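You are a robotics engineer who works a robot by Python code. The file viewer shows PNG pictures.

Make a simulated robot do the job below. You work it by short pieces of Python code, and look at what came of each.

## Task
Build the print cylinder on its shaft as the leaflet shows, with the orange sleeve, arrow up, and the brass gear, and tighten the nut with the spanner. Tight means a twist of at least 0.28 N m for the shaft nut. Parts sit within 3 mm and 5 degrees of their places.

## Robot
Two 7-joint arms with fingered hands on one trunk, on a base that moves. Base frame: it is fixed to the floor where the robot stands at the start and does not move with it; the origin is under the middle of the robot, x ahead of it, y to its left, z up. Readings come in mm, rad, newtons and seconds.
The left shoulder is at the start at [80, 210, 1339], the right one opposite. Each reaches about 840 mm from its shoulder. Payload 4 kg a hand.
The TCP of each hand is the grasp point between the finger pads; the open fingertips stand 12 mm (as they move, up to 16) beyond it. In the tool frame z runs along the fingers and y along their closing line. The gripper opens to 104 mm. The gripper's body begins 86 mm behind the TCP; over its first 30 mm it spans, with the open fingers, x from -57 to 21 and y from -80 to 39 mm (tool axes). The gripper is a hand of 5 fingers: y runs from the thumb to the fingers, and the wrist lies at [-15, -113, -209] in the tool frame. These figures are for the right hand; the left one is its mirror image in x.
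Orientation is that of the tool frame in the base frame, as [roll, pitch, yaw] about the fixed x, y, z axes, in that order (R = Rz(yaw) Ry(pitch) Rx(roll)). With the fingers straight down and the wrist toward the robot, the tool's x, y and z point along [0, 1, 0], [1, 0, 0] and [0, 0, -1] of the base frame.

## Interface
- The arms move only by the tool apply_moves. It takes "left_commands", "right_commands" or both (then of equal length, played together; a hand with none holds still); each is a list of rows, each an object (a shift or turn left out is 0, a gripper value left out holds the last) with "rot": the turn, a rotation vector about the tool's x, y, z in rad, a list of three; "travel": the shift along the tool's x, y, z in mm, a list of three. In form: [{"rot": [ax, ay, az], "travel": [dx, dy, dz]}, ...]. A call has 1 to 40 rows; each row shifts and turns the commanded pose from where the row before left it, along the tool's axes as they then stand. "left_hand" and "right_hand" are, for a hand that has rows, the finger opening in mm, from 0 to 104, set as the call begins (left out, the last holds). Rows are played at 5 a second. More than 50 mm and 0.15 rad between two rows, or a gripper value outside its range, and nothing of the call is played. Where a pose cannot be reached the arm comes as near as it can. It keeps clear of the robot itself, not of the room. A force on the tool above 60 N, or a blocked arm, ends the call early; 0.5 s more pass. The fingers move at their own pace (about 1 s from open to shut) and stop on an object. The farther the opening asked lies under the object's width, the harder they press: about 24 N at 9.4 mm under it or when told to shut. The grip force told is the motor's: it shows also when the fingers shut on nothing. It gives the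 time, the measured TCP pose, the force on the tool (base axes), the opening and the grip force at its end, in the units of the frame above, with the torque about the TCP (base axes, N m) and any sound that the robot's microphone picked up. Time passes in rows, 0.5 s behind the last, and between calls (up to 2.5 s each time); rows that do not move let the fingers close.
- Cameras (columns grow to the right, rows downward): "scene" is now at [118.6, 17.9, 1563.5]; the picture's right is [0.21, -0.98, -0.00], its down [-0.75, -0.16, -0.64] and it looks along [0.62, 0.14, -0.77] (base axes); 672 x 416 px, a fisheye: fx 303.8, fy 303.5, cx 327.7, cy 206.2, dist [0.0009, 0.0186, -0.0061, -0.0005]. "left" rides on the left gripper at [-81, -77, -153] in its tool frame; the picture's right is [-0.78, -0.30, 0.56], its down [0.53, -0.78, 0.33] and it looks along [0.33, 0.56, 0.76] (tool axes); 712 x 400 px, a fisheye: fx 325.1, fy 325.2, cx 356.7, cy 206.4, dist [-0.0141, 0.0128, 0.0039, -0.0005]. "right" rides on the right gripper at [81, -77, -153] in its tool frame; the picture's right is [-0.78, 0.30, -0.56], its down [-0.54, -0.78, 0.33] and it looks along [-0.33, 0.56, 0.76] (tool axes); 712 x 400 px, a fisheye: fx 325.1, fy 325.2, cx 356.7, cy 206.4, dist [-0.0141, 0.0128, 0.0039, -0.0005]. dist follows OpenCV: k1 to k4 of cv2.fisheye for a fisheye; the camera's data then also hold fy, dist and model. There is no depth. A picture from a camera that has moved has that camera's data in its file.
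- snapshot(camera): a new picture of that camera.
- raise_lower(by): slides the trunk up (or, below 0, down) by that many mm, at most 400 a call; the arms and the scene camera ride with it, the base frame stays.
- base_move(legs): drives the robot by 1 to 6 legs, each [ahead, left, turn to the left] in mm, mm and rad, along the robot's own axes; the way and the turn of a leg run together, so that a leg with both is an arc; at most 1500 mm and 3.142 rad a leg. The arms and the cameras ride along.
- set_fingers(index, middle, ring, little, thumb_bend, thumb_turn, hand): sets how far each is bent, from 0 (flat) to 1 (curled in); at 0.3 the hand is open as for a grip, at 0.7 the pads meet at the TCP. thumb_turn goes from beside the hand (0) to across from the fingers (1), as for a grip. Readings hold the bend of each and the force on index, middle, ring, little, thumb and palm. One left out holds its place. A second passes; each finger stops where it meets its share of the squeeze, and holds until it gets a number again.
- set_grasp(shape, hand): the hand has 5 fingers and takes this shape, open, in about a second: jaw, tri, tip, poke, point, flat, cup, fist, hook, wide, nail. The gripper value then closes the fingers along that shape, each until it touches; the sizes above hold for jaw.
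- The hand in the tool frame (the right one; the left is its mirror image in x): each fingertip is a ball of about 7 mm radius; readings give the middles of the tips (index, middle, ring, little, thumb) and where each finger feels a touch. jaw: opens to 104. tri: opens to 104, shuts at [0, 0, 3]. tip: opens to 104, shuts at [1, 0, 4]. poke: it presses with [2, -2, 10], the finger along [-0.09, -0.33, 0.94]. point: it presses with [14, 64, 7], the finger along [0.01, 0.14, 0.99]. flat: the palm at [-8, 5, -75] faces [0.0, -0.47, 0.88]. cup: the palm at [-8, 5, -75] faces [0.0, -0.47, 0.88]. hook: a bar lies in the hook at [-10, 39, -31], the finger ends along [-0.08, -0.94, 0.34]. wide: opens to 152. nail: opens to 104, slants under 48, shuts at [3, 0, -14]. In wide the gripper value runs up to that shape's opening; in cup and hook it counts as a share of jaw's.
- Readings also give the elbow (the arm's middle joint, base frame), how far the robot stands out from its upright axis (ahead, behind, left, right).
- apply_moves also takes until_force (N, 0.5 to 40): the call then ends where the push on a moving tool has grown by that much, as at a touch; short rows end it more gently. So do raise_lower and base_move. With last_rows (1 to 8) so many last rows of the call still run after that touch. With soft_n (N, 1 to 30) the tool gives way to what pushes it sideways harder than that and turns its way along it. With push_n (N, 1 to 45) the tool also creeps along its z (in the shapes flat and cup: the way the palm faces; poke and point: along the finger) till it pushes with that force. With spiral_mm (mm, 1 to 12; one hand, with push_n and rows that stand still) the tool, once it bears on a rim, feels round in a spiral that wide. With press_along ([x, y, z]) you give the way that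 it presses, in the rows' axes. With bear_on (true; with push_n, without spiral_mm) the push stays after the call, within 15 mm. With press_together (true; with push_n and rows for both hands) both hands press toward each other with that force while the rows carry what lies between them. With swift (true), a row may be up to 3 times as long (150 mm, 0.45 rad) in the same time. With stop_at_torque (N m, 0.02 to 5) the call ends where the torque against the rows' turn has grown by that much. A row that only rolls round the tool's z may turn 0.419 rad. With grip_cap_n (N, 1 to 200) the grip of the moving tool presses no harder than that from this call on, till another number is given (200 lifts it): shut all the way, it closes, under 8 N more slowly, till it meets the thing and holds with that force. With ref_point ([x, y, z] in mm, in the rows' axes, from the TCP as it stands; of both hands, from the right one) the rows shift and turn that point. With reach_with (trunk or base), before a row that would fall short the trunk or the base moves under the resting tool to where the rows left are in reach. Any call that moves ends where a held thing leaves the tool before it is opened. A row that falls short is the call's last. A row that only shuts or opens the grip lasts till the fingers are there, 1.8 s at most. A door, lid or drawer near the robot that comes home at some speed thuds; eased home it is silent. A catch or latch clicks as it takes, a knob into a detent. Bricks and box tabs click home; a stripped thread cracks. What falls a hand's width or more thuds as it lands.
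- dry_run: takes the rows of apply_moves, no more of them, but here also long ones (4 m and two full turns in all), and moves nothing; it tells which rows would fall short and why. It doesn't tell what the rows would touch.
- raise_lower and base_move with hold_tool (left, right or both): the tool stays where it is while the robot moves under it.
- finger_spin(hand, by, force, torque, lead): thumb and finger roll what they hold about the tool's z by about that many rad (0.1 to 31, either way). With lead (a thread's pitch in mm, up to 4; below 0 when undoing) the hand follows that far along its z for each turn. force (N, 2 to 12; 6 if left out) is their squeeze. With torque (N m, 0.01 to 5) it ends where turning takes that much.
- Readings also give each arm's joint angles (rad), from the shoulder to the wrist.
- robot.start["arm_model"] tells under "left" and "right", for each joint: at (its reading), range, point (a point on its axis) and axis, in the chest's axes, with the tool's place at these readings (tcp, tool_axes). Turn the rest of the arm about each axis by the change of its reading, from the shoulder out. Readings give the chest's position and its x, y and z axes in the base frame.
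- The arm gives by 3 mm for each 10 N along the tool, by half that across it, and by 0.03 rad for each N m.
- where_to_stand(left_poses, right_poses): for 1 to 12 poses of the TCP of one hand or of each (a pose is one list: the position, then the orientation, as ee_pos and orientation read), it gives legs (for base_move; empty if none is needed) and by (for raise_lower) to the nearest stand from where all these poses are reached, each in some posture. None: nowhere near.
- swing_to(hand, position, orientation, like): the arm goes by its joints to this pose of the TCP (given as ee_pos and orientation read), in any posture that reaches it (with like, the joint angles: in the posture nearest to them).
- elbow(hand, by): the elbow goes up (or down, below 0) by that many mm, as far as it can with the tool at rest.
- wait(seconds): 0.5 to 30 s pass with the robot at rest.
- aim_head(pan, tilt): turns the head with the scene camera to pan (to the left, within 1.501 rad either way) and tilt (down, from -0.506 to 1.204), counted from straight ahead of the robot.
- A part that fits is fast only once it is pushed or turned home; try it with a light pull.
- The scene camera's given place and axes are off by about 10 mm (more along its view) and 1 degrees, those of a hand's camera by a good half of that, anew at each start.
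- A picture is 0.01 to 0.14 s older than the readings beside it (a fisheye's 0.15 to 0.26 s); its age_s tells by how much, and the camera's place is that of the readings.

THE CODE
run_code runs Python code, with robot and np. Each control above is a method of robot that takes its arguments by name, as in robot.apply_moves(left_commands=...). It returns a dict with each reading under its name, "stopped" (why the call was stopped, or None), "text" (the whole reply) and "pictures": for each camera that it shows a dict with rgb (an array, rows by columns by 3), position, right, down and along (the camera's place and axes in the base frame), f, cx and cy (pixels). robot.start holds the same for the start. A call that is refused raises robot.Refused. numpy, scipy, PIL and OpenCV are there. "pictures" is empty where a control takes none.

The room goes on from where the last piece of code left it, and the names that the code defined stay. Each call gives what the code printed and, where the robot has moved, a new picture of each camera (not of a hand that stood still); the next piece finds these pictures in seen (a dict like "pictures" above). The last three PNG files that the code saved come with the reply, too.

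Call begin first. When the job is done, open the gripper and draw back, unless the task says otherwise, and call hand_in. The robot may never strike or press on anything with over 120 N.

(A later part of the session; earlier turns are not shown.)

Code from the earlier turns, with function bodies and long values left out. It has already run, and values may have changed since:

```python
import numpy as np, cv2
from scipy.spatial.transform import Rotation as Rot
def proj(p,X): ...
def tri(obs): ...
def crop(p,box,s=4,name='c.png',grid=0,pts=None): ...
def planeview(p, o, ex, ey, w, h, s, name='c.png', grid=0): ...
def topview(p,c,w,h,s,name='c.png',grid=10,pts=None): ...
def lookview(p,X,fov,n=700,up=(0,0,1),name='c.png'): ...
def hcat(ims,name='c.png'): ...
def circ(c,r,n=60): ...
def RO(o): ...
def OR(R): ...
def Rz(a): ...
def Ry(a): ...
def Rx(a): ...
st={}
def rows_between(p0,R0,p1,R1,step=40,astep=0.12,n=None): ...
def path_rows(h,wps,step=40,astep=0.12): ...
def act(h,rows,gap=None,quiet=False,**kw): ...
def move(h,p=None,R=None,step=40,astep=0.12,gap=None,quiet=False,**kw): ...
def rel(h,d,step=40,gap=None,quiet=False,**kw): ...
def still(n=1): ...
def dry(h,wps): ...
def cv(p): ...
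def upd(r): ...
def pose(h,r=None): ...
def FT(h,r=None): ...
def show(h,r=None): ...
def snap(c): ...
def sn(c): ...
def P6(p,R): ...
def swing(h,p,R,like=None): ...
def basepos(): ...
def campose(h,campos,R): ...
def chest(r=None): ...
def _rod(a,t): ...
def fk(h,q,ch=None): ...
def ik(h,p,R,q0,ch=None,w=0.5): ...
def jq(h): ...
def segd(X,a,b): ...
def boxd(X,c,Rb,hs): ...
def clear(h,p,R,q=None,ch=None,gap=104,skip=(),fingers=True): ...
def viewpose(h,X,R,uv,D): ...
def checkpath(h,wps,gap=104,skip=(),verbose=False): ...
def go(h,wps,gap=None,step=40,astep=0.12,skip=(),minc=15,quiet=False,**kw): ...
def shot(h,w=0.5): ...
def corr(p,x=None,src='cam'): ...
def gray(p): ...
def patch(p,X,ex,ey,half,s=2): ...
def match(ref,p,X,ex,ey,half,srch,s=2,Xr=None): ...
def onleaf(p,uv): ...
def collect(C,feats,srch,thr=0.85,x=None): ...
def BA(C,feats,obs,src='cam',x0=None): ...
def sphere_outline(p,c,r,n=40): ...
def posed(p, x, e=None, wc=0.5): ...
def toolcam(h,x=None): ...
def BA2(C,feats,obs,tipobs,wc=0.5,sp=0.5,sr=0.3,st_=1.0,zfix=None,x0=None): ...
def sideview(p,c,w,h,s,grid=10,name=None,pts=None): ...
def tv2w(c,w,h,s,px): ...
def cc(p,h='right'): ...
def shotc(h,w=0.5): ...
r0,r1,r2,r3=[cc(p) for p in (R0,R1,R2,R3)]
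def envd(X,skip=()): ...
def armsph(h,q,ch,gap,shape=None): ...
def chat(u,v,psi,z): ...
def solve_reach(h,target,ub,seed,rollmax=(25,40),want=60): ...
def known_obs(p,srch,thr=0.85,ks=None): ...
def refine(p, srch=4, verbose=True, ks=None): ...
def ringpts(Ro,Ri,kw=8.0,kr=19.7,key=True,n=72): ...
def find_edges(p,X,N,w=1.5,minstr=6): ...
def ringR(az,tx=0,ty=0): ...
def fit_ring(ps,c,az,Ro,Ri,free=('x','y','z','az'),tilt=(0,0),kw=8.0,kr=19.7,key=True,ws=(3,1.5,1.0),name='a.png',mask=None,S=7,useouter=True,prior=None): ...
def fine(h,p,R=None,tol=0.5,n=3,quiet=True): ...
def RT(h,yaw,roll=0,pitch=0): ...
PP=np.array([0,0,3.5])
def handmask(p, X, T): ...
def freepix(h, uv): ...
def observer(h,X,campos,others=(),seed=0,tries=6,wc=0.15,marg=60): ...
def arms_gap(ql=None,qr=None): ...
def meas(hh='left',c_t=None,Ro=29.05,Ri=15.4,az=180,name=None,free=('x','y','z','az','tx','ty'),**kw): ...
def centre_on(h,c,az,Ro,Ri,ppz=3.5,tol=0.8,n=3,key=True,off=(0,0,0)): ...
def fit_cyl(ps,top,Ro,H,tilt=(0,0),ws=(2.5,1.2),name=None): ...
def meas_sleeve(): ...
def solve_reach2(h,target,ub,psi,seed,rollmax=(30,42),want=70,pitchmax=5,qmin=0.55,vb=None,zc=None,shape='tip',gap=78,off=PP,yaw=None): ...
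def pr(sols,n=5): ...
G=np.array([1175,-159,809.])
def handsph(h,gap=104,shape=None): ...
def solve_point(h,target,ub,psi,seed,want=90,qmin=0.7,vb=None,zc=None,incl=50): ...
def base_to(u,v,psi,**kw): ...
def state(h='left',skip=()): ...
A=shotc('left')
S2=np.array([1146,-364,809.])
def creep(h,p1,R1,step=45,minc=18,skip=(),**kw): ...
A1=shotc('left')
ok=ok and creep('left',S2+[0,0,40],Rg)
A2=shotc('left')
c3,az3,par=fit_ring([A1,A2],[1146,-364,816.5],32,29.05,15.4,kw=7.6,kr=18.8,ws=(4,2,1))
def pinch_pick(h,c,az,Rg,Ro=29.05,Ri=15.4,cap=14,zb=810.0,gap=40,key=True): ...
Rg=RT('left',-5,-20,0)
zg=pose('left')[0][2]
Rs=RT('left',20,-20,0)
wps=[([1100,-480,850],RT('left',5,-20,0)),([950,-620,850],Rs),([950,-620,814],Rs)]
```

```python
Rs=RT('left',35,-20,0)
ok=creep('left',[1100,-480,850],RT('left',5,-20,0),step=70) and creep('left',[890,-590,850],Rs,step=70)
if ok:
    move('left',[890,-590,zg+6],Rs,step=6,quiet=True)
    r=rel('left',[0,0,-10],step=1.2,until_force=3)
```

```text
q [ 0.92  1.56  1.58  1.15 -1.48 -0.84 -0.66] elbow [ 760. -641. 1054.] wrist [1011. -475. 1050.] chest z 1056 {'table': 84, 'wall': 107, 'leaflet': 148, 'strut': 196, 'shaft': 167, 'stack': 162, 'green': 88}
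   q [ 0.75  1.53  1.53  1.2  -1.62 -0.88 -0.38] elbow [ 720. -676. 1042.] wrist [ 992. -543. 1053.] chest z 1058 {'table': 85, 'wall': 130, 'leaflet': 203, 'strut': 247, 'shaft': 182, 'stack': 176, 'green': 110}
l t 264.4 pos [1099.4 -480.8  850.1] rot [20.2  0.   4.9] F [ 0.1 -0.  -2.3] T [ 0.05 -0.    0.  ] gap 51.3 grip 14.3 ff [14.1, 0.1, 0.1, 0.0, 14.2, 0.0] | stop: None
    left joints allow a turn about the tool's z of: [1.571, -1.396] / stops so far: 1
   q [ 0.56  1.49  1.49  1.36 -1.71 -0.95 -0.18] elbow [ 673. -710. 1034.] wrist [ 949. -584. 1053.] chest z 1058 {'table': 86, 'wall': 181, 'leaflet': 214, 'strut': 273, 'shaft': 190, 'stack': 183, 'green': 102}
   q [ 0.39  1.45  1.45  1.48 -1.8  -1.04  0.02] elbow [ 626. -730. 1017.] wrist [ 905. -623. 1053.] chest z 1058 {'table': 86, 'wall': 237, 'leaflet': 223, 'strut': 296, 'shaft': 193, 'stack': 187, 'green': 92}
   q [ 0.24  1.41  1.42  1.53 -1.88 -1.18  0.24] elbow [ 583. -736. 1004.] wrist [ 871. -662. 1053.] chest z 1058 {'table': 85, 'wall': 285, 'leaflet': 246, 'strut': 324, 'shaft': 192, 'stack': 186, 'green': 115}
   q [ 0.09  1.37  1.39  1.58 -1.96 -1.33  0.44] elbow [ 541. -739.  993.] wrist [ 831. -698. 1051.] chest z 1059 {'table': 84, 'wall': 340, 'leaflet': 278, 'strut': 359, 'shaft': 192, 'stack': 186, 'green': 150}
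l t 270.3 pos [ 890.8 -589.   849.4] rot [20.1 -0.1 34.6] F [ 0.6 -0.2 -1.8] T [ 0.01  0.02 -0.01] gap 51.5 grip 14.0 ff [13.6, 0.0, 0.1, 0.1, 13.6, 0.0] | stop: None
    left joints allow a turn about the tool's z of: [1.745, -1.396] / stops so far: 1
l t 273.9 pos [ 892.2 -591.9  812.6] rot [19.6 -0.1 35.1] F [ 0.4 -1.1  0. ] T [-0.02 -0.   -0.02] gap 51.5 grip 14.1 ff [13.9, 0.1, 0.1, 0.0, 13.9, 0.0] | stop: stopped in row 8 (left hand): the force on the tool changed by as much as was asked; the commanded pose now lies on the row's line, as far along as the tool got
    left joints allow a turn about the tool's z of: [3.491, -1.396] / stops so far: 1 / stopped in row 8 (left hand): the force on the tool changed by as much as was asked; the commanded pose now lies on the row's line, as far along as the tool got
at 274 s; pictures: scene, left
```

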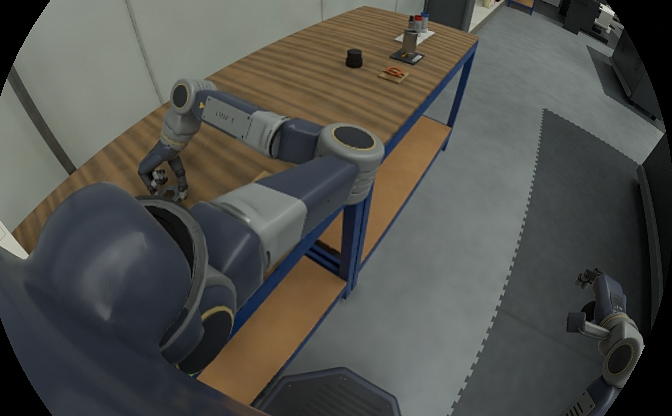

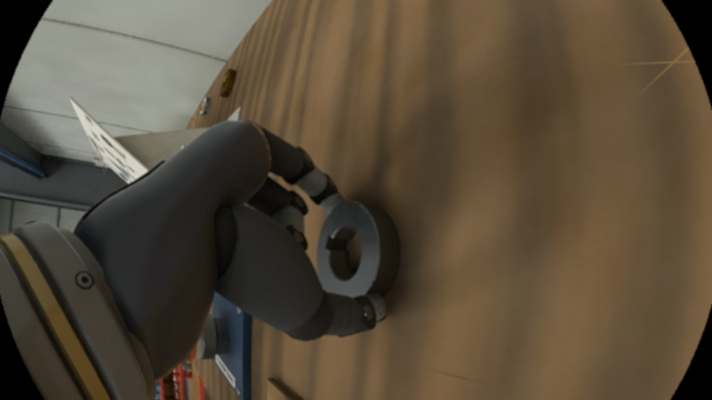

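```python
act('left',still(1),gap=80,quiet=True)
rel('left',[0,0,60],step=10)
Rg=RT('left',17,-43,5)
ok=creep('left',[1080,-480,890],RT('left',17,-30,3),step=80) and creep('left',[1165,-350,870],Rg,step=60)
A1=shotc('left'); crop(A1,(150,150,450,400),4,'a.png',grid=20)
```

```text
l t 277.4 pos [ 889.3 -592.1  871.4] rot [19.6 -0.1 35.1] F [-0.7  0.3  0.1] T [ 0.01  0.05 -0.01] gap 81.9 grip 0.1 ff [0.0, 0.0, 0.0, 0.0, 0.0, 0.1] | stop: None
    left joints allow a turn about the tool's z of: [1.571, -1.222] / stops so far: 1
   q [ 0.3   1.44  1.35  1.46 -1.98 -1.25  0.25] elbow [ 600. -734. 1015.] wrist [ 887. -667. 1075.] chest z 1054 {'table': 112, 'wall': 274, 'leaflet': 244, 'strut': 320, 'shaft': 191, 'stack': 184, 'green': 120}
   q [ 0.48  1.44  1.35  1.32 -1.94 -1.13  0.13] elbow [ 652. -718. 1014.] wrist [ 937. -634. 1072.] chest z 1057 {'table': 113, 'wall': 213, 'leaflet': 213, 'strut': 287, 'shaft': 192, 'stack': 186, 'green': 103}
   q [ 0.69  1.48  1.36  1.12 -1.93 -1.05  0.01] elbow [ 705. -688. 1025.] wrist [ 992. -600. 1073.] chest z 1056 {'table': 117, 'wall': 148, 'leaflet': 198, 'strut': 254, 'shaft': 185, 'stack': 178, 'green': 102}
l t 283.1 pos [1080.3 -481.4  889.2] rot [29.9 -2.7 17.1] F [-0.6 -0.4 -0.3] T [ 0.01  0.01 -0.01] gap 81.9 grip 0.1 ff [0.0, 0.0, 0.0, 0.0, 0.1, 0.0] | stop: None
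    left joints allow a turn about the tool's z of: [0.698, -1.222] / stops so far: 1
   q [ 0.83  1.46  1.36  0.99 -1.98 -1.01  0.02] elbow [ 733. -661. 1024.] wrist [1023. -571. 1059.] chest z 1057 {'table': 108, 'wall': 117, 'leaflet': 178, 'strut': 216, 'shaft': 172, 'stack': 165, 'green': 90}
   q [ 0.97  1.42  1.31  0.86 -1.99 -0.98  0.04] elbow [ 761. -631. 1007.] wrist [1049. -539. 1041.] chest z 1056 {'table': 98, 'wall': 91, 'leaflet': 168, 'strut': 184, 'shaft': 157, 'stack': 149, 'green': 96}
   q [ 1.14  1.4   1.23  0.64 -2.03 -0.98  0.13] elbow [ 788. -583.  999.] wrist [1082. -510. 1022.] chest z 1056 {'table': 85, 'wall': 61, 'leaflet': 161, 'strut': 161, 'shaft': 129, 'stack': 121, 'green': 117}
l t 287.3 pos [1165.6 -349.9  870.2] rot [43.1 -5.1 16.9] F [-0.4 -0.1 -0.8] T [-0.01  0.02  0.01] gap 81.9 grip 0.2 ff [0.0, 0.1, 0.0, 0.1, 0.0, 0.0] | stop: None
    left joints allow a turn about the tool's z of: [1.047, -0.524] / stops so far: 1
at 288 s; pictures: scene, left, a.png
```

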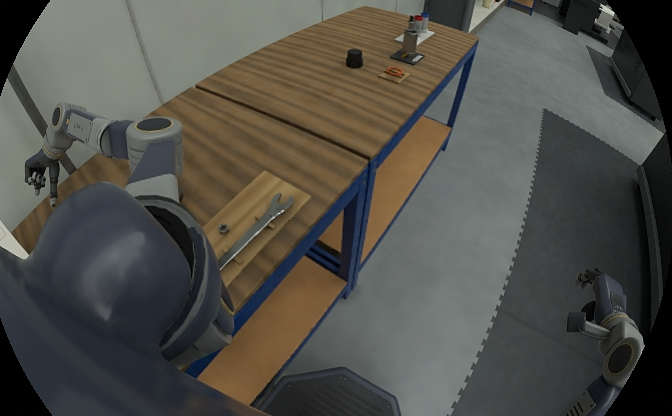

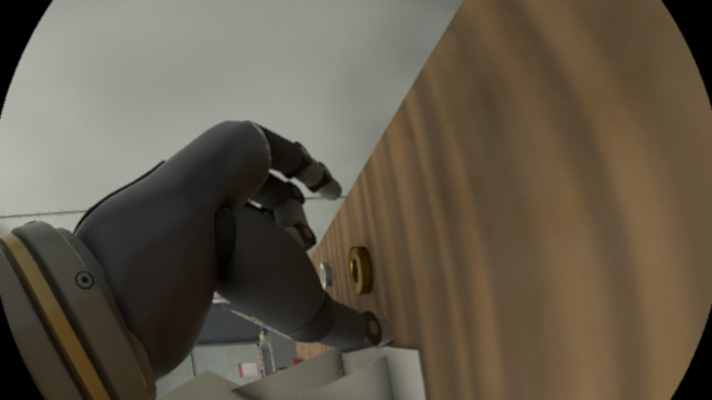

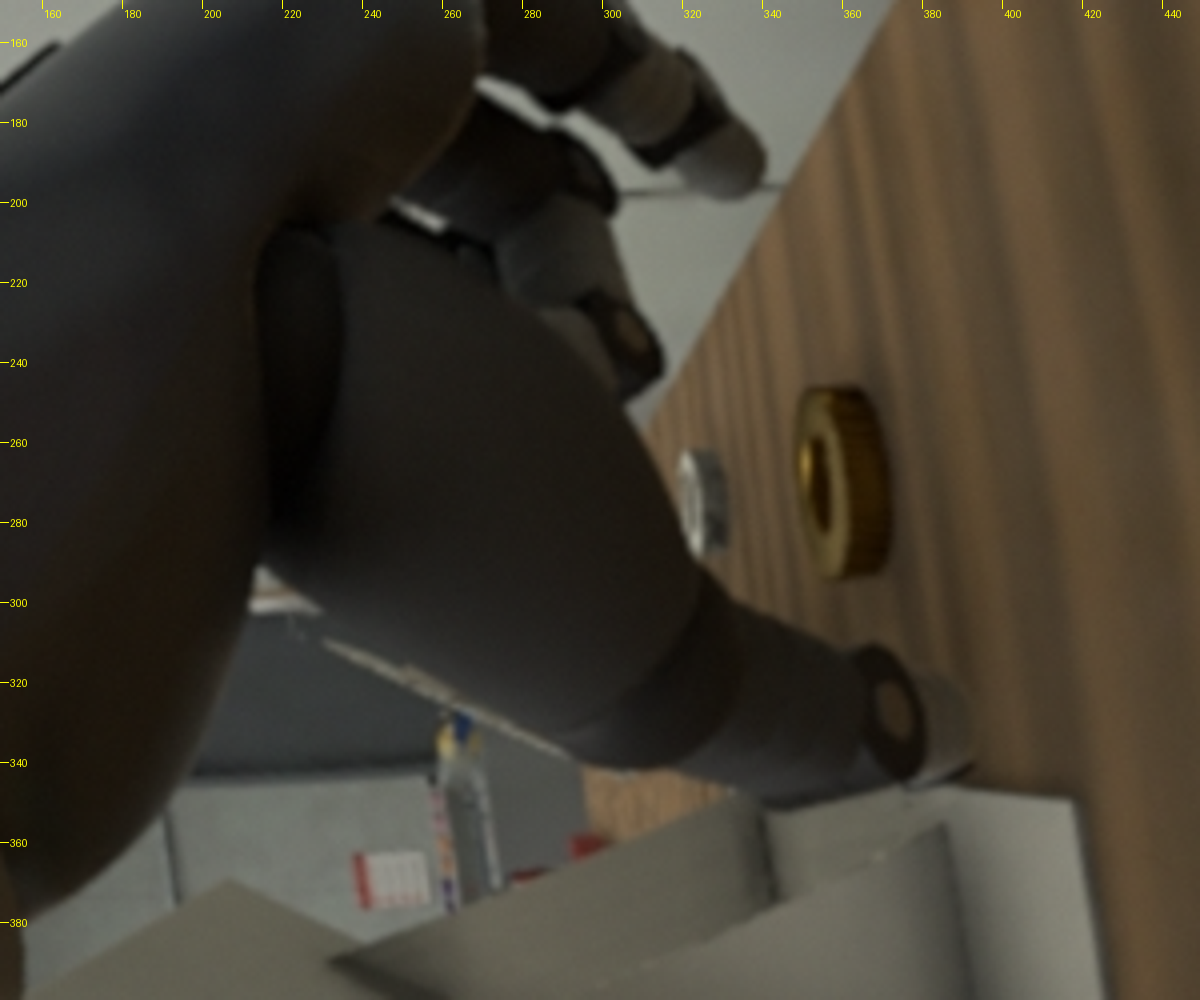

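```python
r=upd(robot.elbow(hand='left',by=30)); state()
print('gear',tri([(A1,(354.5,270)),(r3,(190,145.5)),(A,(407,284))]))
Rg=RT('left',17,-44,5)
wps=[([1170,-270,855],Rg),([1174,-200,845],Rg),([1175,-161,840],Rg),(G+[0,0,1]-Rg@PP,Rg)]
print(checkpath('left',wps,gap=80,verbose=True,skip=('table',)))
dry('left',wps)
```

```text
q [ 1.13  1.47  1.46  0.64 -2.28 -0.92  0.18] elbow [ 790. -588. 1023.] wrist [1082. -510. 1022.] chest z 1056 {'table': 86, 'wall': 61, 'leaflet': 161, 'strut': 161, 'shaft': 136, 'stack': 130, 'green': 117}
gear (array([1181.134, -153.265,  812.205]), [array([1.5, 1.5]), array([ 1. , -0.8]), array([ 0.1, -0.1])])
   [1170. -270.  855.] [ 1.27  1.45  1.48  0.61 -2.27 -0.81  0.11] 0.0 (56.3, 'wall', 'hand')
   [1174. -200.  845.] [ 1.45  1.44  1.5   0.51 -2.26 -0.74  0.07] 0.0 (44.1, 'strut', 'hand')
   [1175. -161.  840.] [ 1.56  1.44  1.5   0.41 -2.26 -0.72  0.06] 0.0 (33.3, 'leaflet', 'fore')
   [1176. -161.  813.] [ 1.59  1.39  1.47  0.36 -2.28 -0.71  0.14] 0.0 (26.7, 'green', 'fore')
((26.7, 'green', 'fore'), np.float64(0.0))
every row is in reach
left fingertips at the last pose, as now bent (base frame): [[1213.0, 193.0, 813.0], [1183.0, 139.0, 852.0], [1176.0, 142.0, 868.0], [1172.0, 144.0, 881.0], [1133.0, 141.0, 805.0]]
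at 289 s; pictures: scene
```

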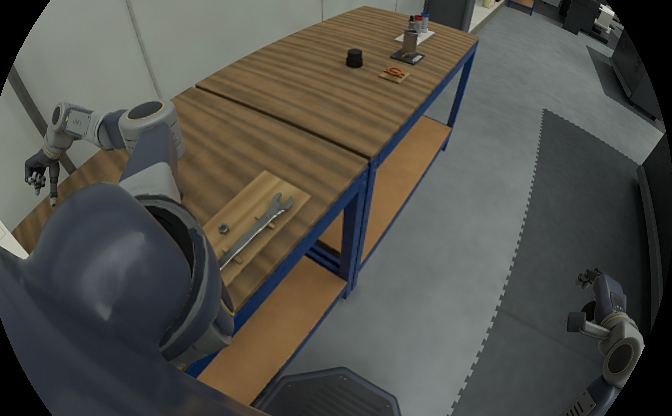

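```python
r=upd(robot.elbow(hand='left',by=15)); state()
ok=creep('left',[1170,-270,855],Rg,step=40)
A2=shotc('left')
ok=ok and creep('left',[1174,-205,848],Rg,step=25)
A3=shotc('left')
hcat([topview(p,[1178,-158,817],90,90,6,None) for p in (A2,A3,r3)],'a.png')
```

```text
q [ 1.13  1.52  1.59  0.64 -2.44 -0.89  0.22] elbow [ 793. -590. 1040.] wrist [1083. -511. 1022.] chest z 1055 {'table': 85, 'wall': 61, 'leaflet': 161, 'strut': 161, 'shaft': 138, 'stack': 133, 'green': 117}
   q [ 1.18  1.49  1.55  0.63 -2.37 -0.87  0.18] elbow [ 797. -578. 1029.] wrist [1084. -485. 1015.] chest z 1056 {'table': 77, 'wall': 58, 'leaflet': 148, 'strut': 139, 'shaft': 130, 'stack': 124, 'green': 120}
   q [ 1.22  1.49  1.55  0.64 -2.35 -0.83  0.13] elbow [ 800. -566. 1031.] wrist [1085. -457. 1014.] chest z 1056 {'table': 77, 'wall': 58, 'leaflet': 126, 'strut': 112, 'shaft': 122, 'stack': 116, 'green': 113}
   q [ 1.28  1.47  1.54  0.62 -2.33 -0.79  0.12] elbow [ 808. -549. 1024.] wrist [1086. -432. 1005.] chest z 1056 {'table': 69, 'wall': 57, 'leaflet': 113, 'strut': 89, 'shaft': 112, 'stack': 107, 'green': 96}
l t 293.3 pos [1169.3 -269.9  856. ] rot [43.9 -5.2 16.9] F [-0.2  0.5 -0.1] T [-0.04  0.   -0.03] gap 81.9 grip 0.1 ff [0.0, 0.0, 0.1, 0.1, 0.1, 0.1] | stop: None
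    left joints allow a turn about the tool's z of: [0.873, -0.524] / stops so far: 1
   q [ 1.32  1.47  1.56  0.59 -2.33 -0.76  0.11] elbow [ 811. -537. 1024.] wrist [1089. -411. 1002.] chest z 1057 {'table': 66, 'wall': 56, 'leaflet': 100, 'strut': 72, 'shaft': 104, 'stack': 99, 'green': 86}
   q [ 1.38  1.46  1.55  0.56 -2.32 -0.74  0.09] elbow [ 818. -522. 1024.] wrist [1090. -390.  999.] chest z 1057 {'table': 63, 'wall': 55, 'leaflet': 83, 'strut': 56, 'shaft': 95, 'stack': 90, 'green': 77}
   q [ 1.47  1.45  1.52  0.47 -2.31 -0.76  0.1 ] elbow [ 821. -495. 1022.] wrist [1096. -366.  997.] chest z 1057 {'table': 59, 'wall': 50, 'leaflet': 67, 'strut': 46, 'shaft': 75, 'stack': 70, 'green': 66}
l t 296.3 pos [1175.8 -203.1  846.6] rot [44.4 -4.6 17.3] F [-0.4  0.1 -0.8] T [-0.01  0.    0.02] gap 81.9 grip 0.0 ff [0.0, 0.0, 0.1, 0.0, 0.1, 0.0] | stop: None
    left joints allow a turn about the tool's z of: [0.698, -0.524] / stops so far: 1
at 297 s; pictures: scene, left, a.png
```

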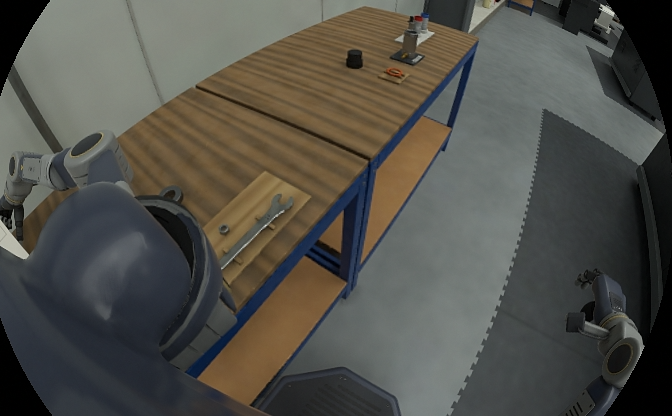

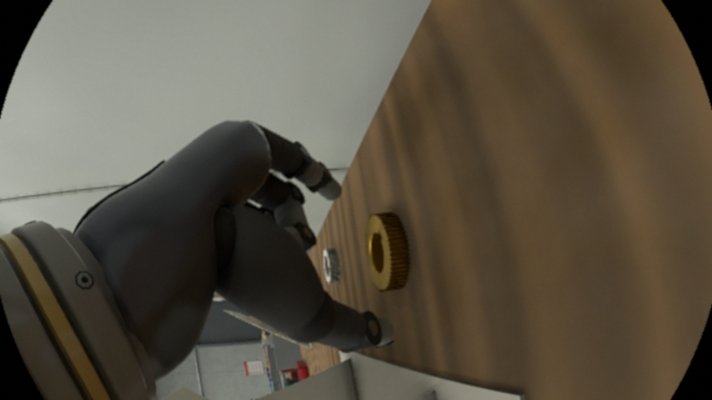

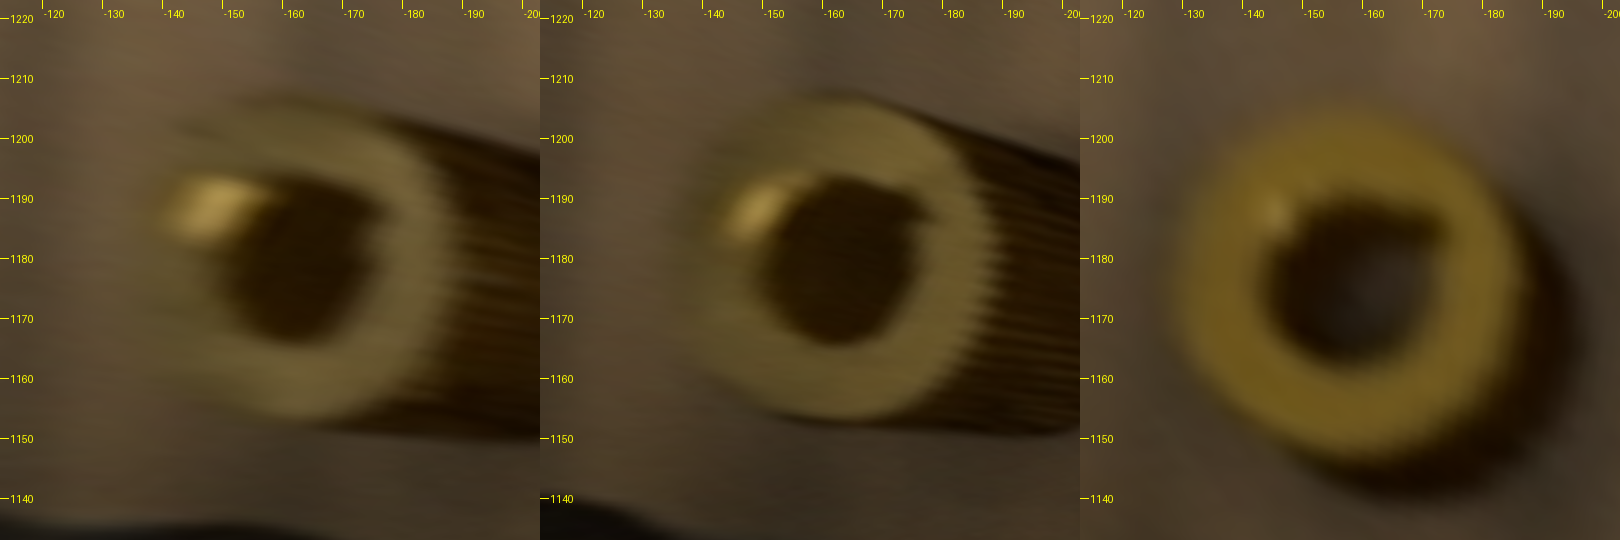

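```python
ims=[]
for zt,cx in ((817,(1179.5,-162)),(814,(1180.5,-156)),(812,(1181.3,-152))):
    pts=np.vstack([circ([*cx,zt],29),circ([*cx,zt],15.4),circ([*cx,800.7],29)])
    ims.append(crop(A3,(355,200,420,300),8,None,grid=10,pts=pts))
hcat(ims,'a.png'); print(A3['position'])
```

```text
[1140.111 -377.007  889.53 ]
at 297 s; pictures: a.png
```

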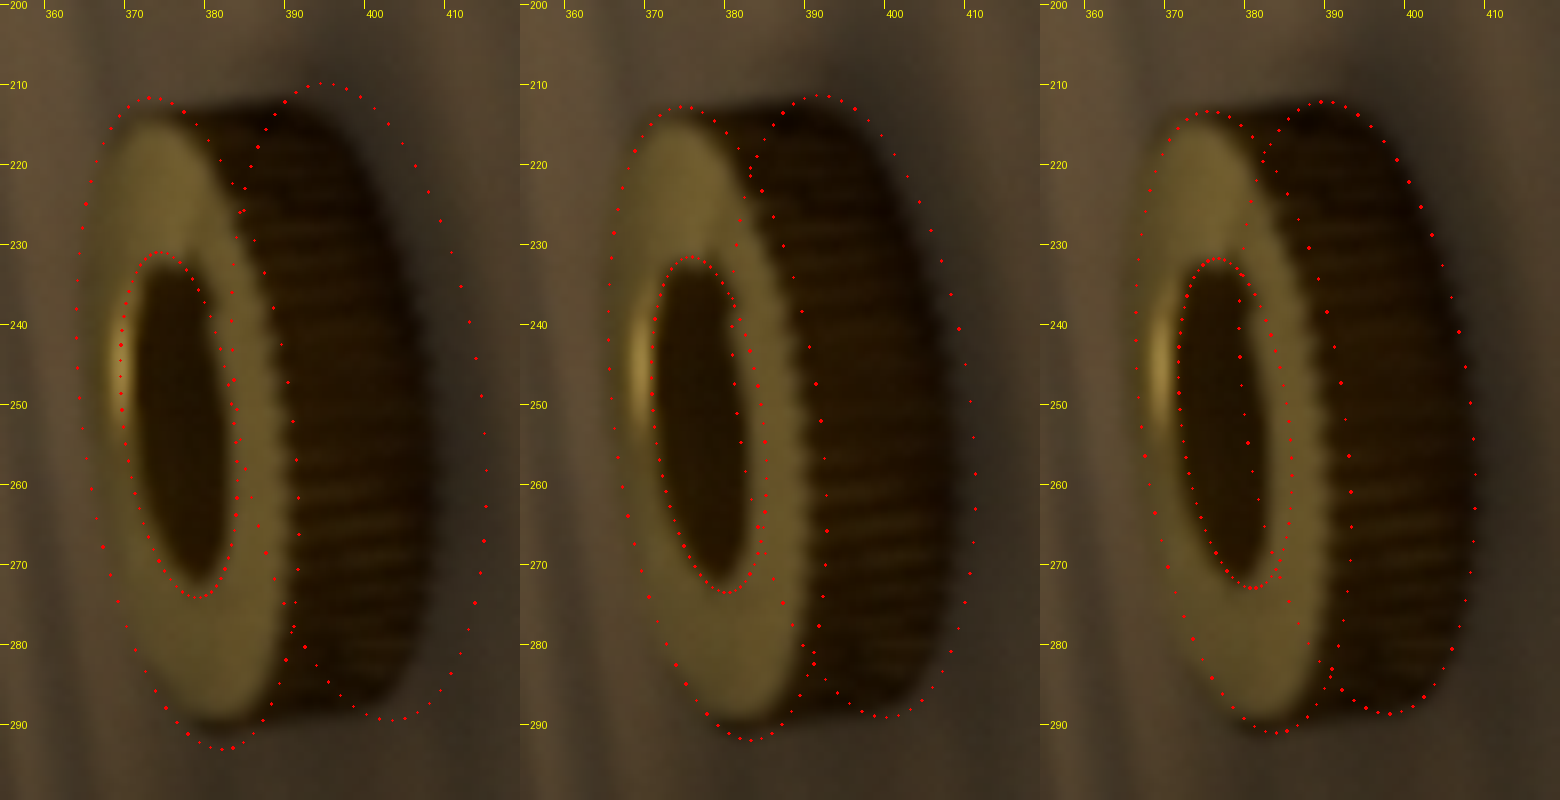

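```python
GC=np.array([1181,-153.5,813.5])
Rg=RT('left',20,-42,4); yh=Rg[:,1]*[1,1,0]; yh/=np.linalg.norm(yh)
Pp=GC-21*yh; Pp[2]=810.3; tg=Pp-Rg@PP
act('left',still(1),gap=30,quiet=True)
print(checkpath('left',[(tg+[0,0,26],Rg),(tg,Rg)],gap=30,verbose=True,skip=('table',)))
ok=creep('left',tg+[0,0,24],Rg,step=20)
A4=shotc('left'); t,R=A4['tcpf']; tips=t+np.array(st['left_fingertips'])@R.T; print(tips[[0,4]])
def gearview(A,c,name='a.png'):
    t,R=A['tcpf']; tips=t+np.array(st['left_fingertips'])@R.T
    pts=np.vstack([circ(c,28.7),circ(c,15.4),circ([c[0],c[1],800.7],28.7)]+[sphere_outline(A,x,7,20) for x in tips[[0,4]]])
    q=proj(A,pts); b=(int(q[:,0].min()-15),int(q[:,1].min()-15),int(q[:,0].max()+15),int(q[:,1].max()+15))
    return crop(A,b,7,name,grid=10,pts=pts)
gearview(A4,GC)
```

```text
[1162. -163.  839.] [ 1.53  1.46  1.56  0.47 -2.29 -0.74  0.06] 0.0 (31.3, 'leaflet', 'fore')
   [1162. -163.  813.] [ 1.55  1.41  1.54  0.43 -2.3  -0.72  0.12] 0.0 (33.9, 'strut', 'hand')
((31.3, 'leaflet', 'fore'), np.float64(0.0))
   q [ 1.49  1.45  1.53  0.47 -2.29 -0.75  0.08] elbow [ 823. -487. 1023.] wrist [1094. -352.  995.] chest z 1057 {'table': 57, 'wall': 55, 'leaflet': 54, 'strut': 50, 'shaft': 69, 'stack': 65, 'green': 61}
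   q [ 1.5   1.46  1.58  0.48 -2.33 -0.73  0.08] elbow [ 827. -485. 1028.] wrist [1090. -340.  995.] chest z 1058 {'table': 58, 'wall': 59, 'leaflet': 44, 'strut': 43, 'shaft': 68, 'stack': 65, 'green': 61}
   q [ 1.55  1.46  1.58  0.46 -2.31 -0.73  0.06] elbow [ 826. -472. 1022.] wrist [1088. -320.  992.] chest z 1058 {'table': 55, 'wall': 65, 'leaflet': 29, 'strut': 31, 'shaft': 60, 'stack': 57, 'green': 57}
l t 301.3 pos [1160.3 -160.4  836.3] rot [42.  -4.1 20. ] F [ 0.1 -0.   0.9] T [ 0.02  0.01 -0.03] gap 30.4 grip 0.0 ff [0.1, 0.0, 0.0, 0.0, 0.0, 0.0] | stop: None
    left joints allow a turn about the tool's z of: [0.524, -0.524] / stops so far: 1
[[1180.881 -149.453  834.766]
 [1138.95  -164.921  833.036]]
at 302 s; pictures: scene, left, a.png
```

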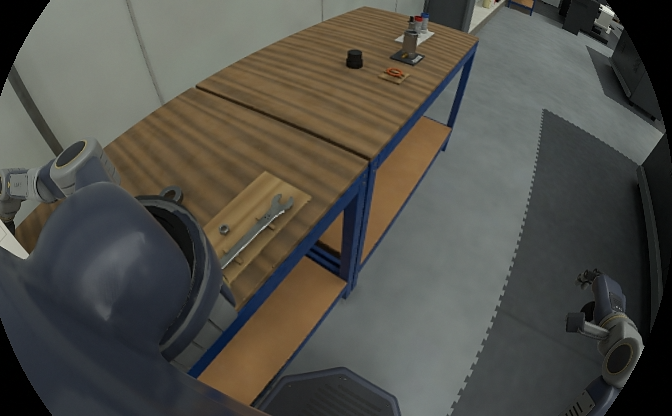

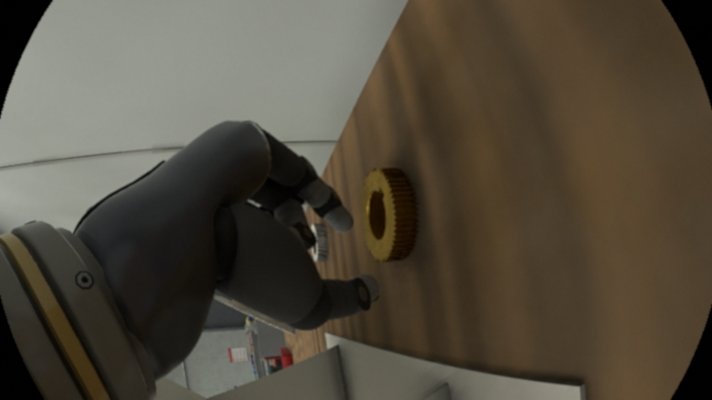

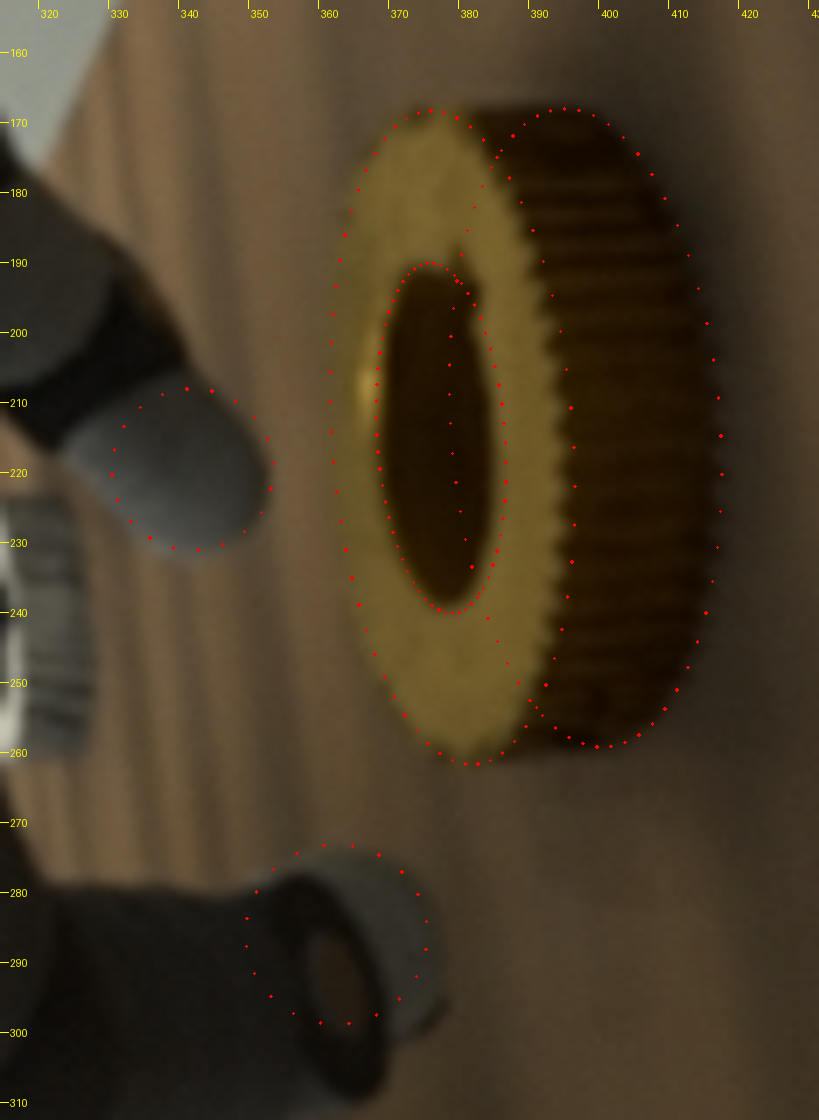

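```python
r=rel('left',[0,-2,-24.0],step=2,until_force=3); state()
A4=shotc('left'); t,R=A4['tcpf']; tips=t+np.array(st['left_fingertips'])@R.T; print(tips[[0,4]]); gearview(A4,GC)
```

```text
l t 304.7 pos [1160.8 -162.9  814.9] rot [42.1 -4.2 19.9] F [ 0.3  0.7 -0.9] T [ 0.01 -0.01  0.04] gap 30.4 grip 0.1 ff [0.0, 0.1, 0.0, 0.0, 0.0, 0.0] | stop: None
    left joints allow a turn about the tool's z of: [0.524, -0.349] / stops so far: 1
   q [ 1.56  1.41  1.55  0.44 -2.3  -0.72  0.12] elbow [ 821. -466. 1011.] wrist [1088. -322.  970.] chest z 1058 {'table': 33, 'wall': 65, 'leaflet': 36, 'strut': 33, 'shaft': 54, 'stack': 50, 'green': 40}
[[1180.904 -151.908  812.797]
 [1138.991 -167.422  811.064]]
at 305 s; pictures: scene, left, a.png
```

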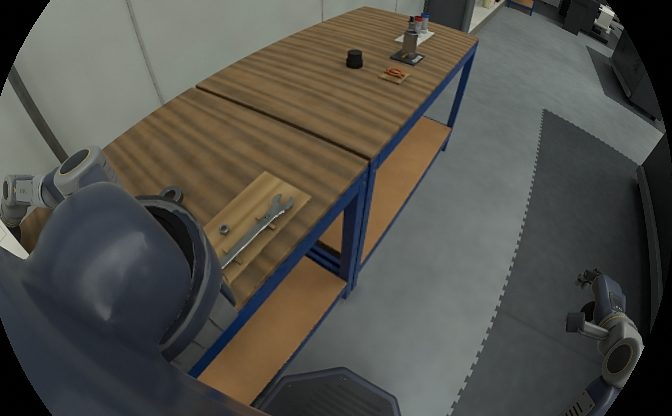

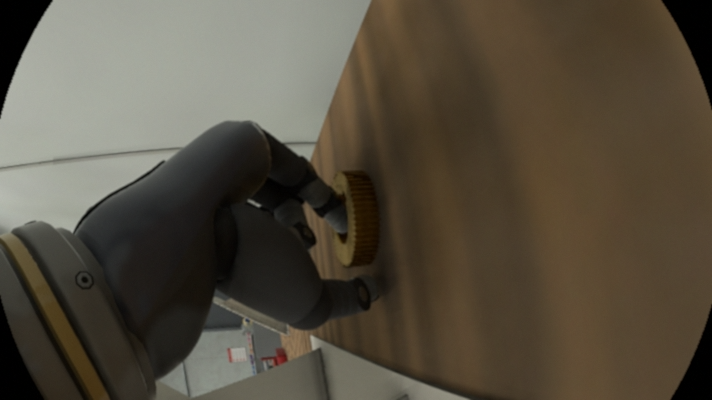

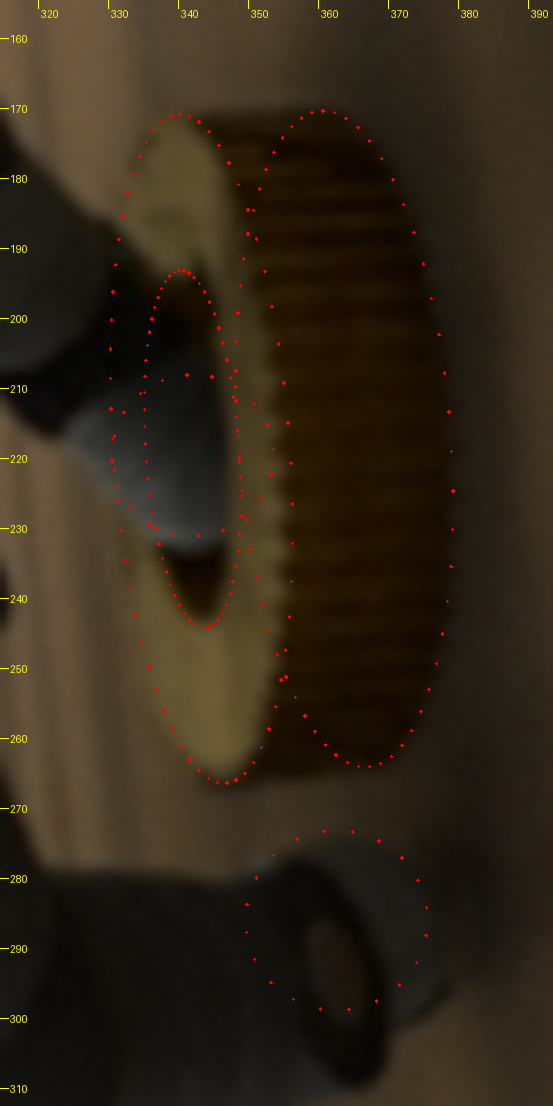

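```python
rel('left',[0,0,-2.2],step=1,until_force=3,quiet=True)
act('left',still(2),gap=0,grip_cap_n=8)
t,R=pose('left'); print((t+np.array(st['left_fingertips'])@R.T)[[0,4]])
r=rel('left',[-3,-40,0.7],step=4,until_force=6); state()
```

```text
l t 308.1 pos [1160.5 -161.3  810.9] rot [42.1 -4.1 20. ] F [0.8 0.5 0.1] T [ 0.01 -0.    0.03] gap 11.6 grip 3.5 ff [3.7, 0.1, 0.0, 0.0, 4.5, 0.1] | stop: None
    left joints allow a turn about the tool's z of: [0.524, -0.349] / stops so far: 1
[[1170.736 -155.374  808.213]
 [1147.069 -162.561  808.73 ]]
l t 310.7 pos [1159.1 -202.5  811.6] rot [42.1 -4.1 19.9] F [0.5 0.5 0. ] T [-0.01  0.    0.02] gap 11.3 grip 3.8 ff [3.6, 0.1, 0.0, 0.0, 3.8, 0.1] | stop: None
    left joints allow a turn about the tool's z of: [0.873, -0.524] / stops so far: 1
   q [ 1.44  1.42  1.58  0.54 -2.32 -0.73  0.13] elbow [ 818. -506. 1011.] wrist [1085. -363.  971.] chest z 1058 {'table': 30, 'wall': 66, 'leaflet': 67, 'strut': 51, 'shaft': 77, 'stack': 71, 'green': 44}
at 311 s; pictures: scene, left
```

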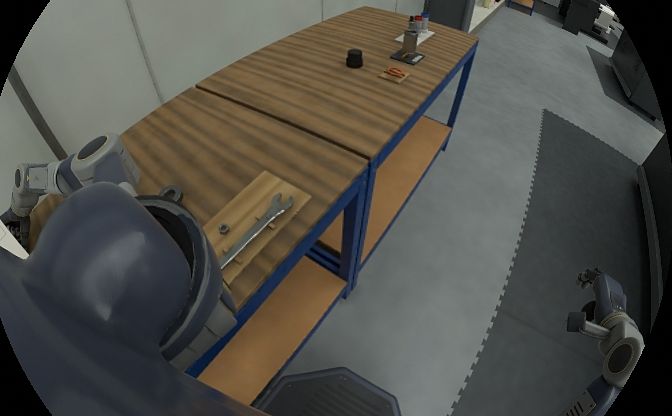

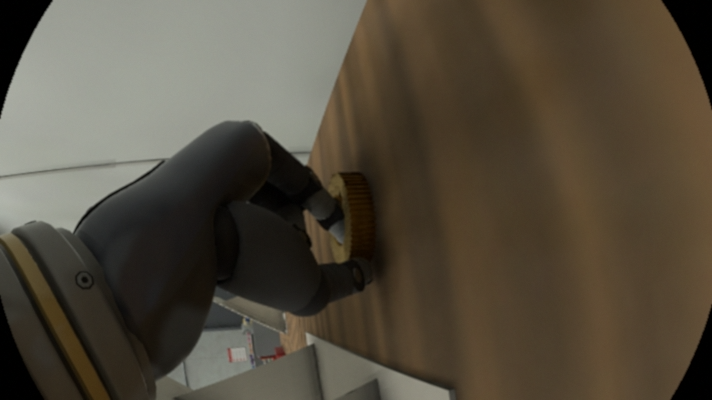

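```python
for i in range(3):
    p,R=pose('left'); r=rel('left',[-8,-58,811.8-p[2]],step=5,until_force=6,quiet=True); show('left'); state()
    if r['stopped']: break
```

```text
l t 313.7 pos [1149.9 -261.7  811.5] rot [42.1 -4.2 20. ] F [-0.4  0.5  1.3] T [0.01 0.03 0.02] gap 11.3 grip 3.5 ff [3.5, 0.0, 0.1, 0.1, 4.6, 0.1] | stop: None
    left joints allow a turn about the tool's z of: [1.047, -0.524] / stops so far: 1
   q [ 1.27  1.41  1.58  0.66 -2.33 -0.76  0.18] elbow [ 805. -552. 1007.] wrist [1078. -421.  970.] chest z 1056 {'table': 30, 'wall': 75, 'leaflet': 113, 'strut': 82, 'shaft': 109, 'stack': 102, 'green': 64}
l t 316.6 pos [1142.  -322.3  811.9] rot [42.1 -4.2 20. ] F [ 0.9 -0.5  0.1] T [ 0.02 -0.02 -0.02] gap 8.9 grip 3.4 ff [4.9, 0.1, 0.0, 0.0, 4.1, 0.1] | stop: None
    left joints allow a turn about the tool's z of: [1.222, -0.698] / stops so far: 1
   q [ 1.12  1.4   1.55  0.73 -2.32 -0.83  0.23] elbow [ 787. -592. 1004.] wrist [1069. -483.  970.] chest z 1057 {'table': 30, 'wall': 83, 'leaflet': 149, 'strut': 124, 'shaft': 134, 'stack': 127, 'green': 91}
l t 319.5 pos [1132.3 -378.8  810.9] rot [42.1 -4.2 20. ] F [-0.4 -0.7 -0.2] T [-0.01 -0.02  0.  ] gap 9.3 grip 7.2 ff [7.3, 0.1, 0.1, 0.0, 6.0, 0.0] | stop: None
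    left joints allow a turn about the tool's z of: [1.222, -0.524] / stops so far: 1
   q [ 1.02  1.38  1.53  0.74 -2.33 -0.92  0.3 ] elbow [ 767. -618.  998.] wrist [1060. -538.  969.] chest z 1058 {'table': 29, 'wall': 93, 'leaflet': 185, 'strut': 172, 'shaft': 150, 'stack': 142, 'green': 101}
at 319 s; pictures: scene, left
```

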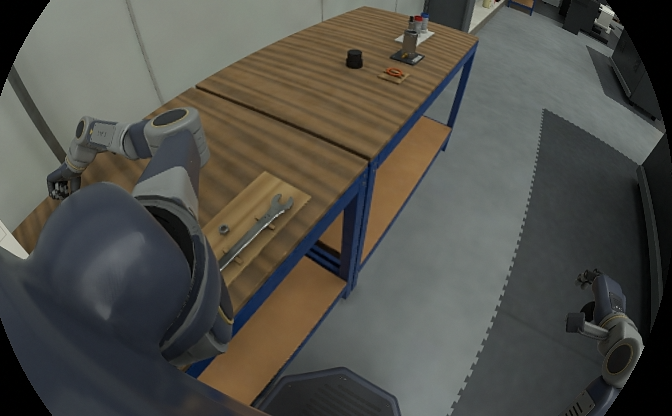

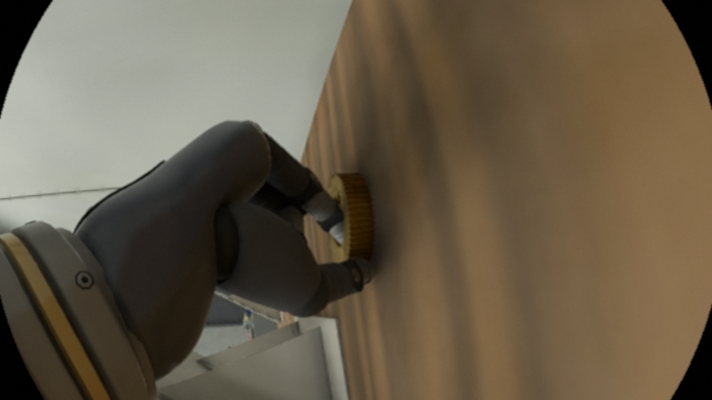

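```python
act('left',still(1),gap=26,quiet=True)
rel('left',[0,0,40],step=5,until_force=5)
Rg=RT('left',20,-18,0)
act('left',still(1),gap=80,quiet=True)
ok=creep('left',[1140,-400,900],Rg,step=60)
A1=shotc('left')
ok=creep('left',[1152,-370,850],Rg,step=60)
A2=shotc('left')
hcat([topview(p,[1153,-369,814],90,90,7,None) for p in (A1,A2)],'b.png')
```

```text
l t 323.0 pos [1133.2 -378.   849.7] rot [42.1 -4.2 19.9] F [ 0.  -0.6  0.8] T [-0.03 -0.   -0.01] gap 23.9 grip 0.0 ff [0.0, 0.0, 0.0, 0.1, 0.0, 0.0] | stop: None
    left joints allow a turn about the tool's z of: [1.222, -0.698] / stops so far: 1
   q [ 1.01  1.57  1.6   0.82 -2.28 -0.92  0.15] elbow [ 777. -622. 1050.] wrist [1059. -522. 1044.] chest z 1054 {'table': 93, 'wall': 89, 'leaflet': 161, 'strut': 171, 'shaft': 156, 'stack': 151, 'green': 98}
   q [ 1.01  1.68  1.7   0.88 -2.23 -0.88  0.07] elbow [ 772. -619. 1092.] wrist [1052. -503. 1077.] chest z 1057 {'table': 114, 'wall': 92, 'leaflet': 149, 'strut': 172, 'shaft': 164, 'stack': 159, 'green': 99}
   q [ 1.06  1.74  1.72  0.88 -2.11 -0.92 -0.01] elbow [ 778. -607. 1110.] wrist [1053. -481. 1105.] chest z 1057 {'table': 136, 'wall': 87, 'leaflet': 136, 'strut': 172, 'shaft': 161, 'stack': 157, 'green': 109}
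l t 327.1 pos [1141.8 -399.   900.2] rot [18.2  0.2 20. ] F [ 0.1  0.5 -0.5] T [ 0.02  0.02 -0.01] gap 78.2 grip 0.0 ff [0.0, 0.1, 0.0, 0.0, 0.0, 0.0] | stop: None
    left joints allow a turn about the tool's z of: [0.0, -0.873] / stops so far: 1
   q [ 1.14  1.65  1.77  0.84 -2.07 -0.83 -0.02] elbow [ 791. -589. 1087.] wrist [1061. -452. 1054.] chest z 1058 {'table': 85, 'wall': 79, 'leaflet': 125, 'strut': 147, 'shaft': 146, 'stack': 143, 'green': 103}
l t 329.0 pos [1149.9 -368.3  849.4] rot [18.2  0.3 20.1] F [0.  0.4 0.4] T [0.   0.01 0.  ] gap 78.2 grip 0.0 ff [0.0, 0.1, 0.0, 0.1, 0.0, 0.1] | stop: None
    left joints allow a turn about the tool's z of: [1.222, -0.873] / stops so far: 1
at 329 s; pictures: scene, left, b.png
```

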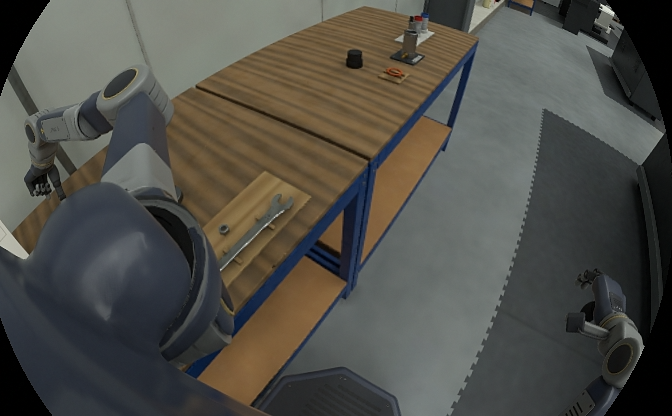

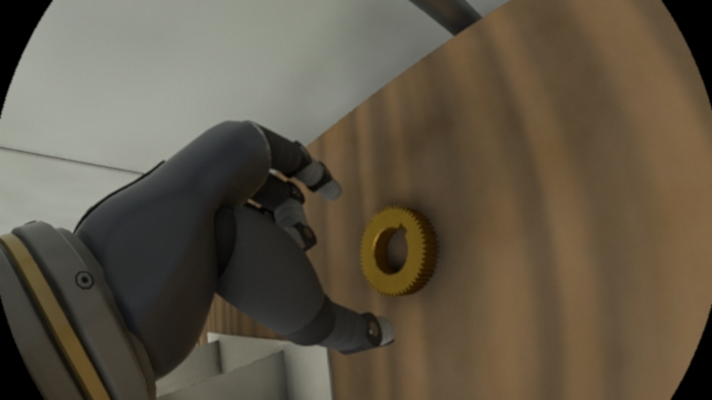

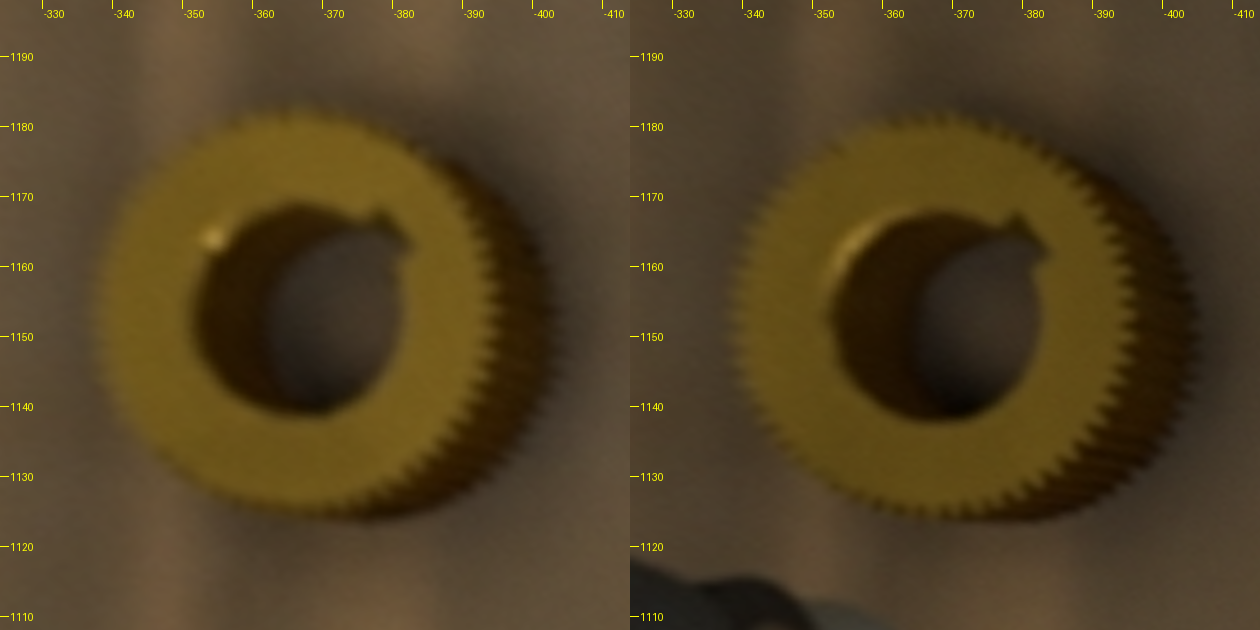

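```python
c4,az4,par=fit_ring([A1,A2],[1153.5,-367.3,814],-50,28.3,15.3,free=('x','y','z','az','Ro'),kw=7.6,kr=18.8,name=None)
cc_,a=pinch_pick('left',c4,az4,Rg,Ro=par['Ro'],zb=809.3); state()
act('left',still(2),gap=40,grip_cap_n=14)
zg=pose('left')[0][2]
rel('left',[0,0,45],step=6)
```

```text
ring {'x': 1154.6, 'y': -361.03, 'z': 807.25, 'az': -49.71, 'Ro': 29.78} n 238 med 0.33
l t 333.2 pos [1155.4 -362.7  811.2] rot [17.9  0.1 19.3] F [-0.4  0.2  2.3] T [ 0.04 -0.05  0.  ] gap 78.3 grip 0.0 ff [1.6, 0.0, 0.1, 0.0, 0.5, 0.1] | stop: None
    left joints allow a turn about the tool's z of: [1.222, -0.698] / stops so far: 1
ring {'x': 1154.51, 'y': -359.88, 'az': -48.28} n 112 med 0.32
   d [-1.66  2.04  0.  ]
ring {'x': 1154.22, 'y': -360.22, 'az': -47.27} n 124 med 0.31
   d [-0.97  0.12  0.  ]
   tips [[1195.9, -346.4, 807.4], [1111.9, -374.6, 808.2]]
   q [ 1.18  1.57  1.77  0.8  -2.02 -0.77 -0.02] elbow [ 797. -581. 1060.] wrist [1065. -443. 1016.] chest z 1058 {'table': 47, 'wall': 74, 'leaflet': 124, 'strut': 144, 'shaft': 138, 'stack': 133, 'green': 100}
l t 336.0 pos [1155.  -361.4  811.9] rot [17.9  0.1 19.3] F [ 0.8 -0.1  4.1] T [ 0.01 -0.    0.02] gap 50.7 grip 13.9 ff [14.1, 0.1, 0.0, 0.0, 14.3, 0.1] | stop: None
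    left joints allow a turn about the tool's z of: [1.222, -0.873] / stops so far: 1
l t 338.0 pos [1156.  -361.9  855. ] rot [17.9  0.2 19.3] F [ 0.4 -0.2 -1.9] T [-0.01  0.01  0.02] gap 50.6 grip 13.5 ff [12.2, 0.0, 0.0, 0.0, 11.8, 0.0] | stop: None
    left joints allow a turn about the tool's z of: [1.222, -0.873] / stops so far: 1
at 338 s; pictures: scene, left
```

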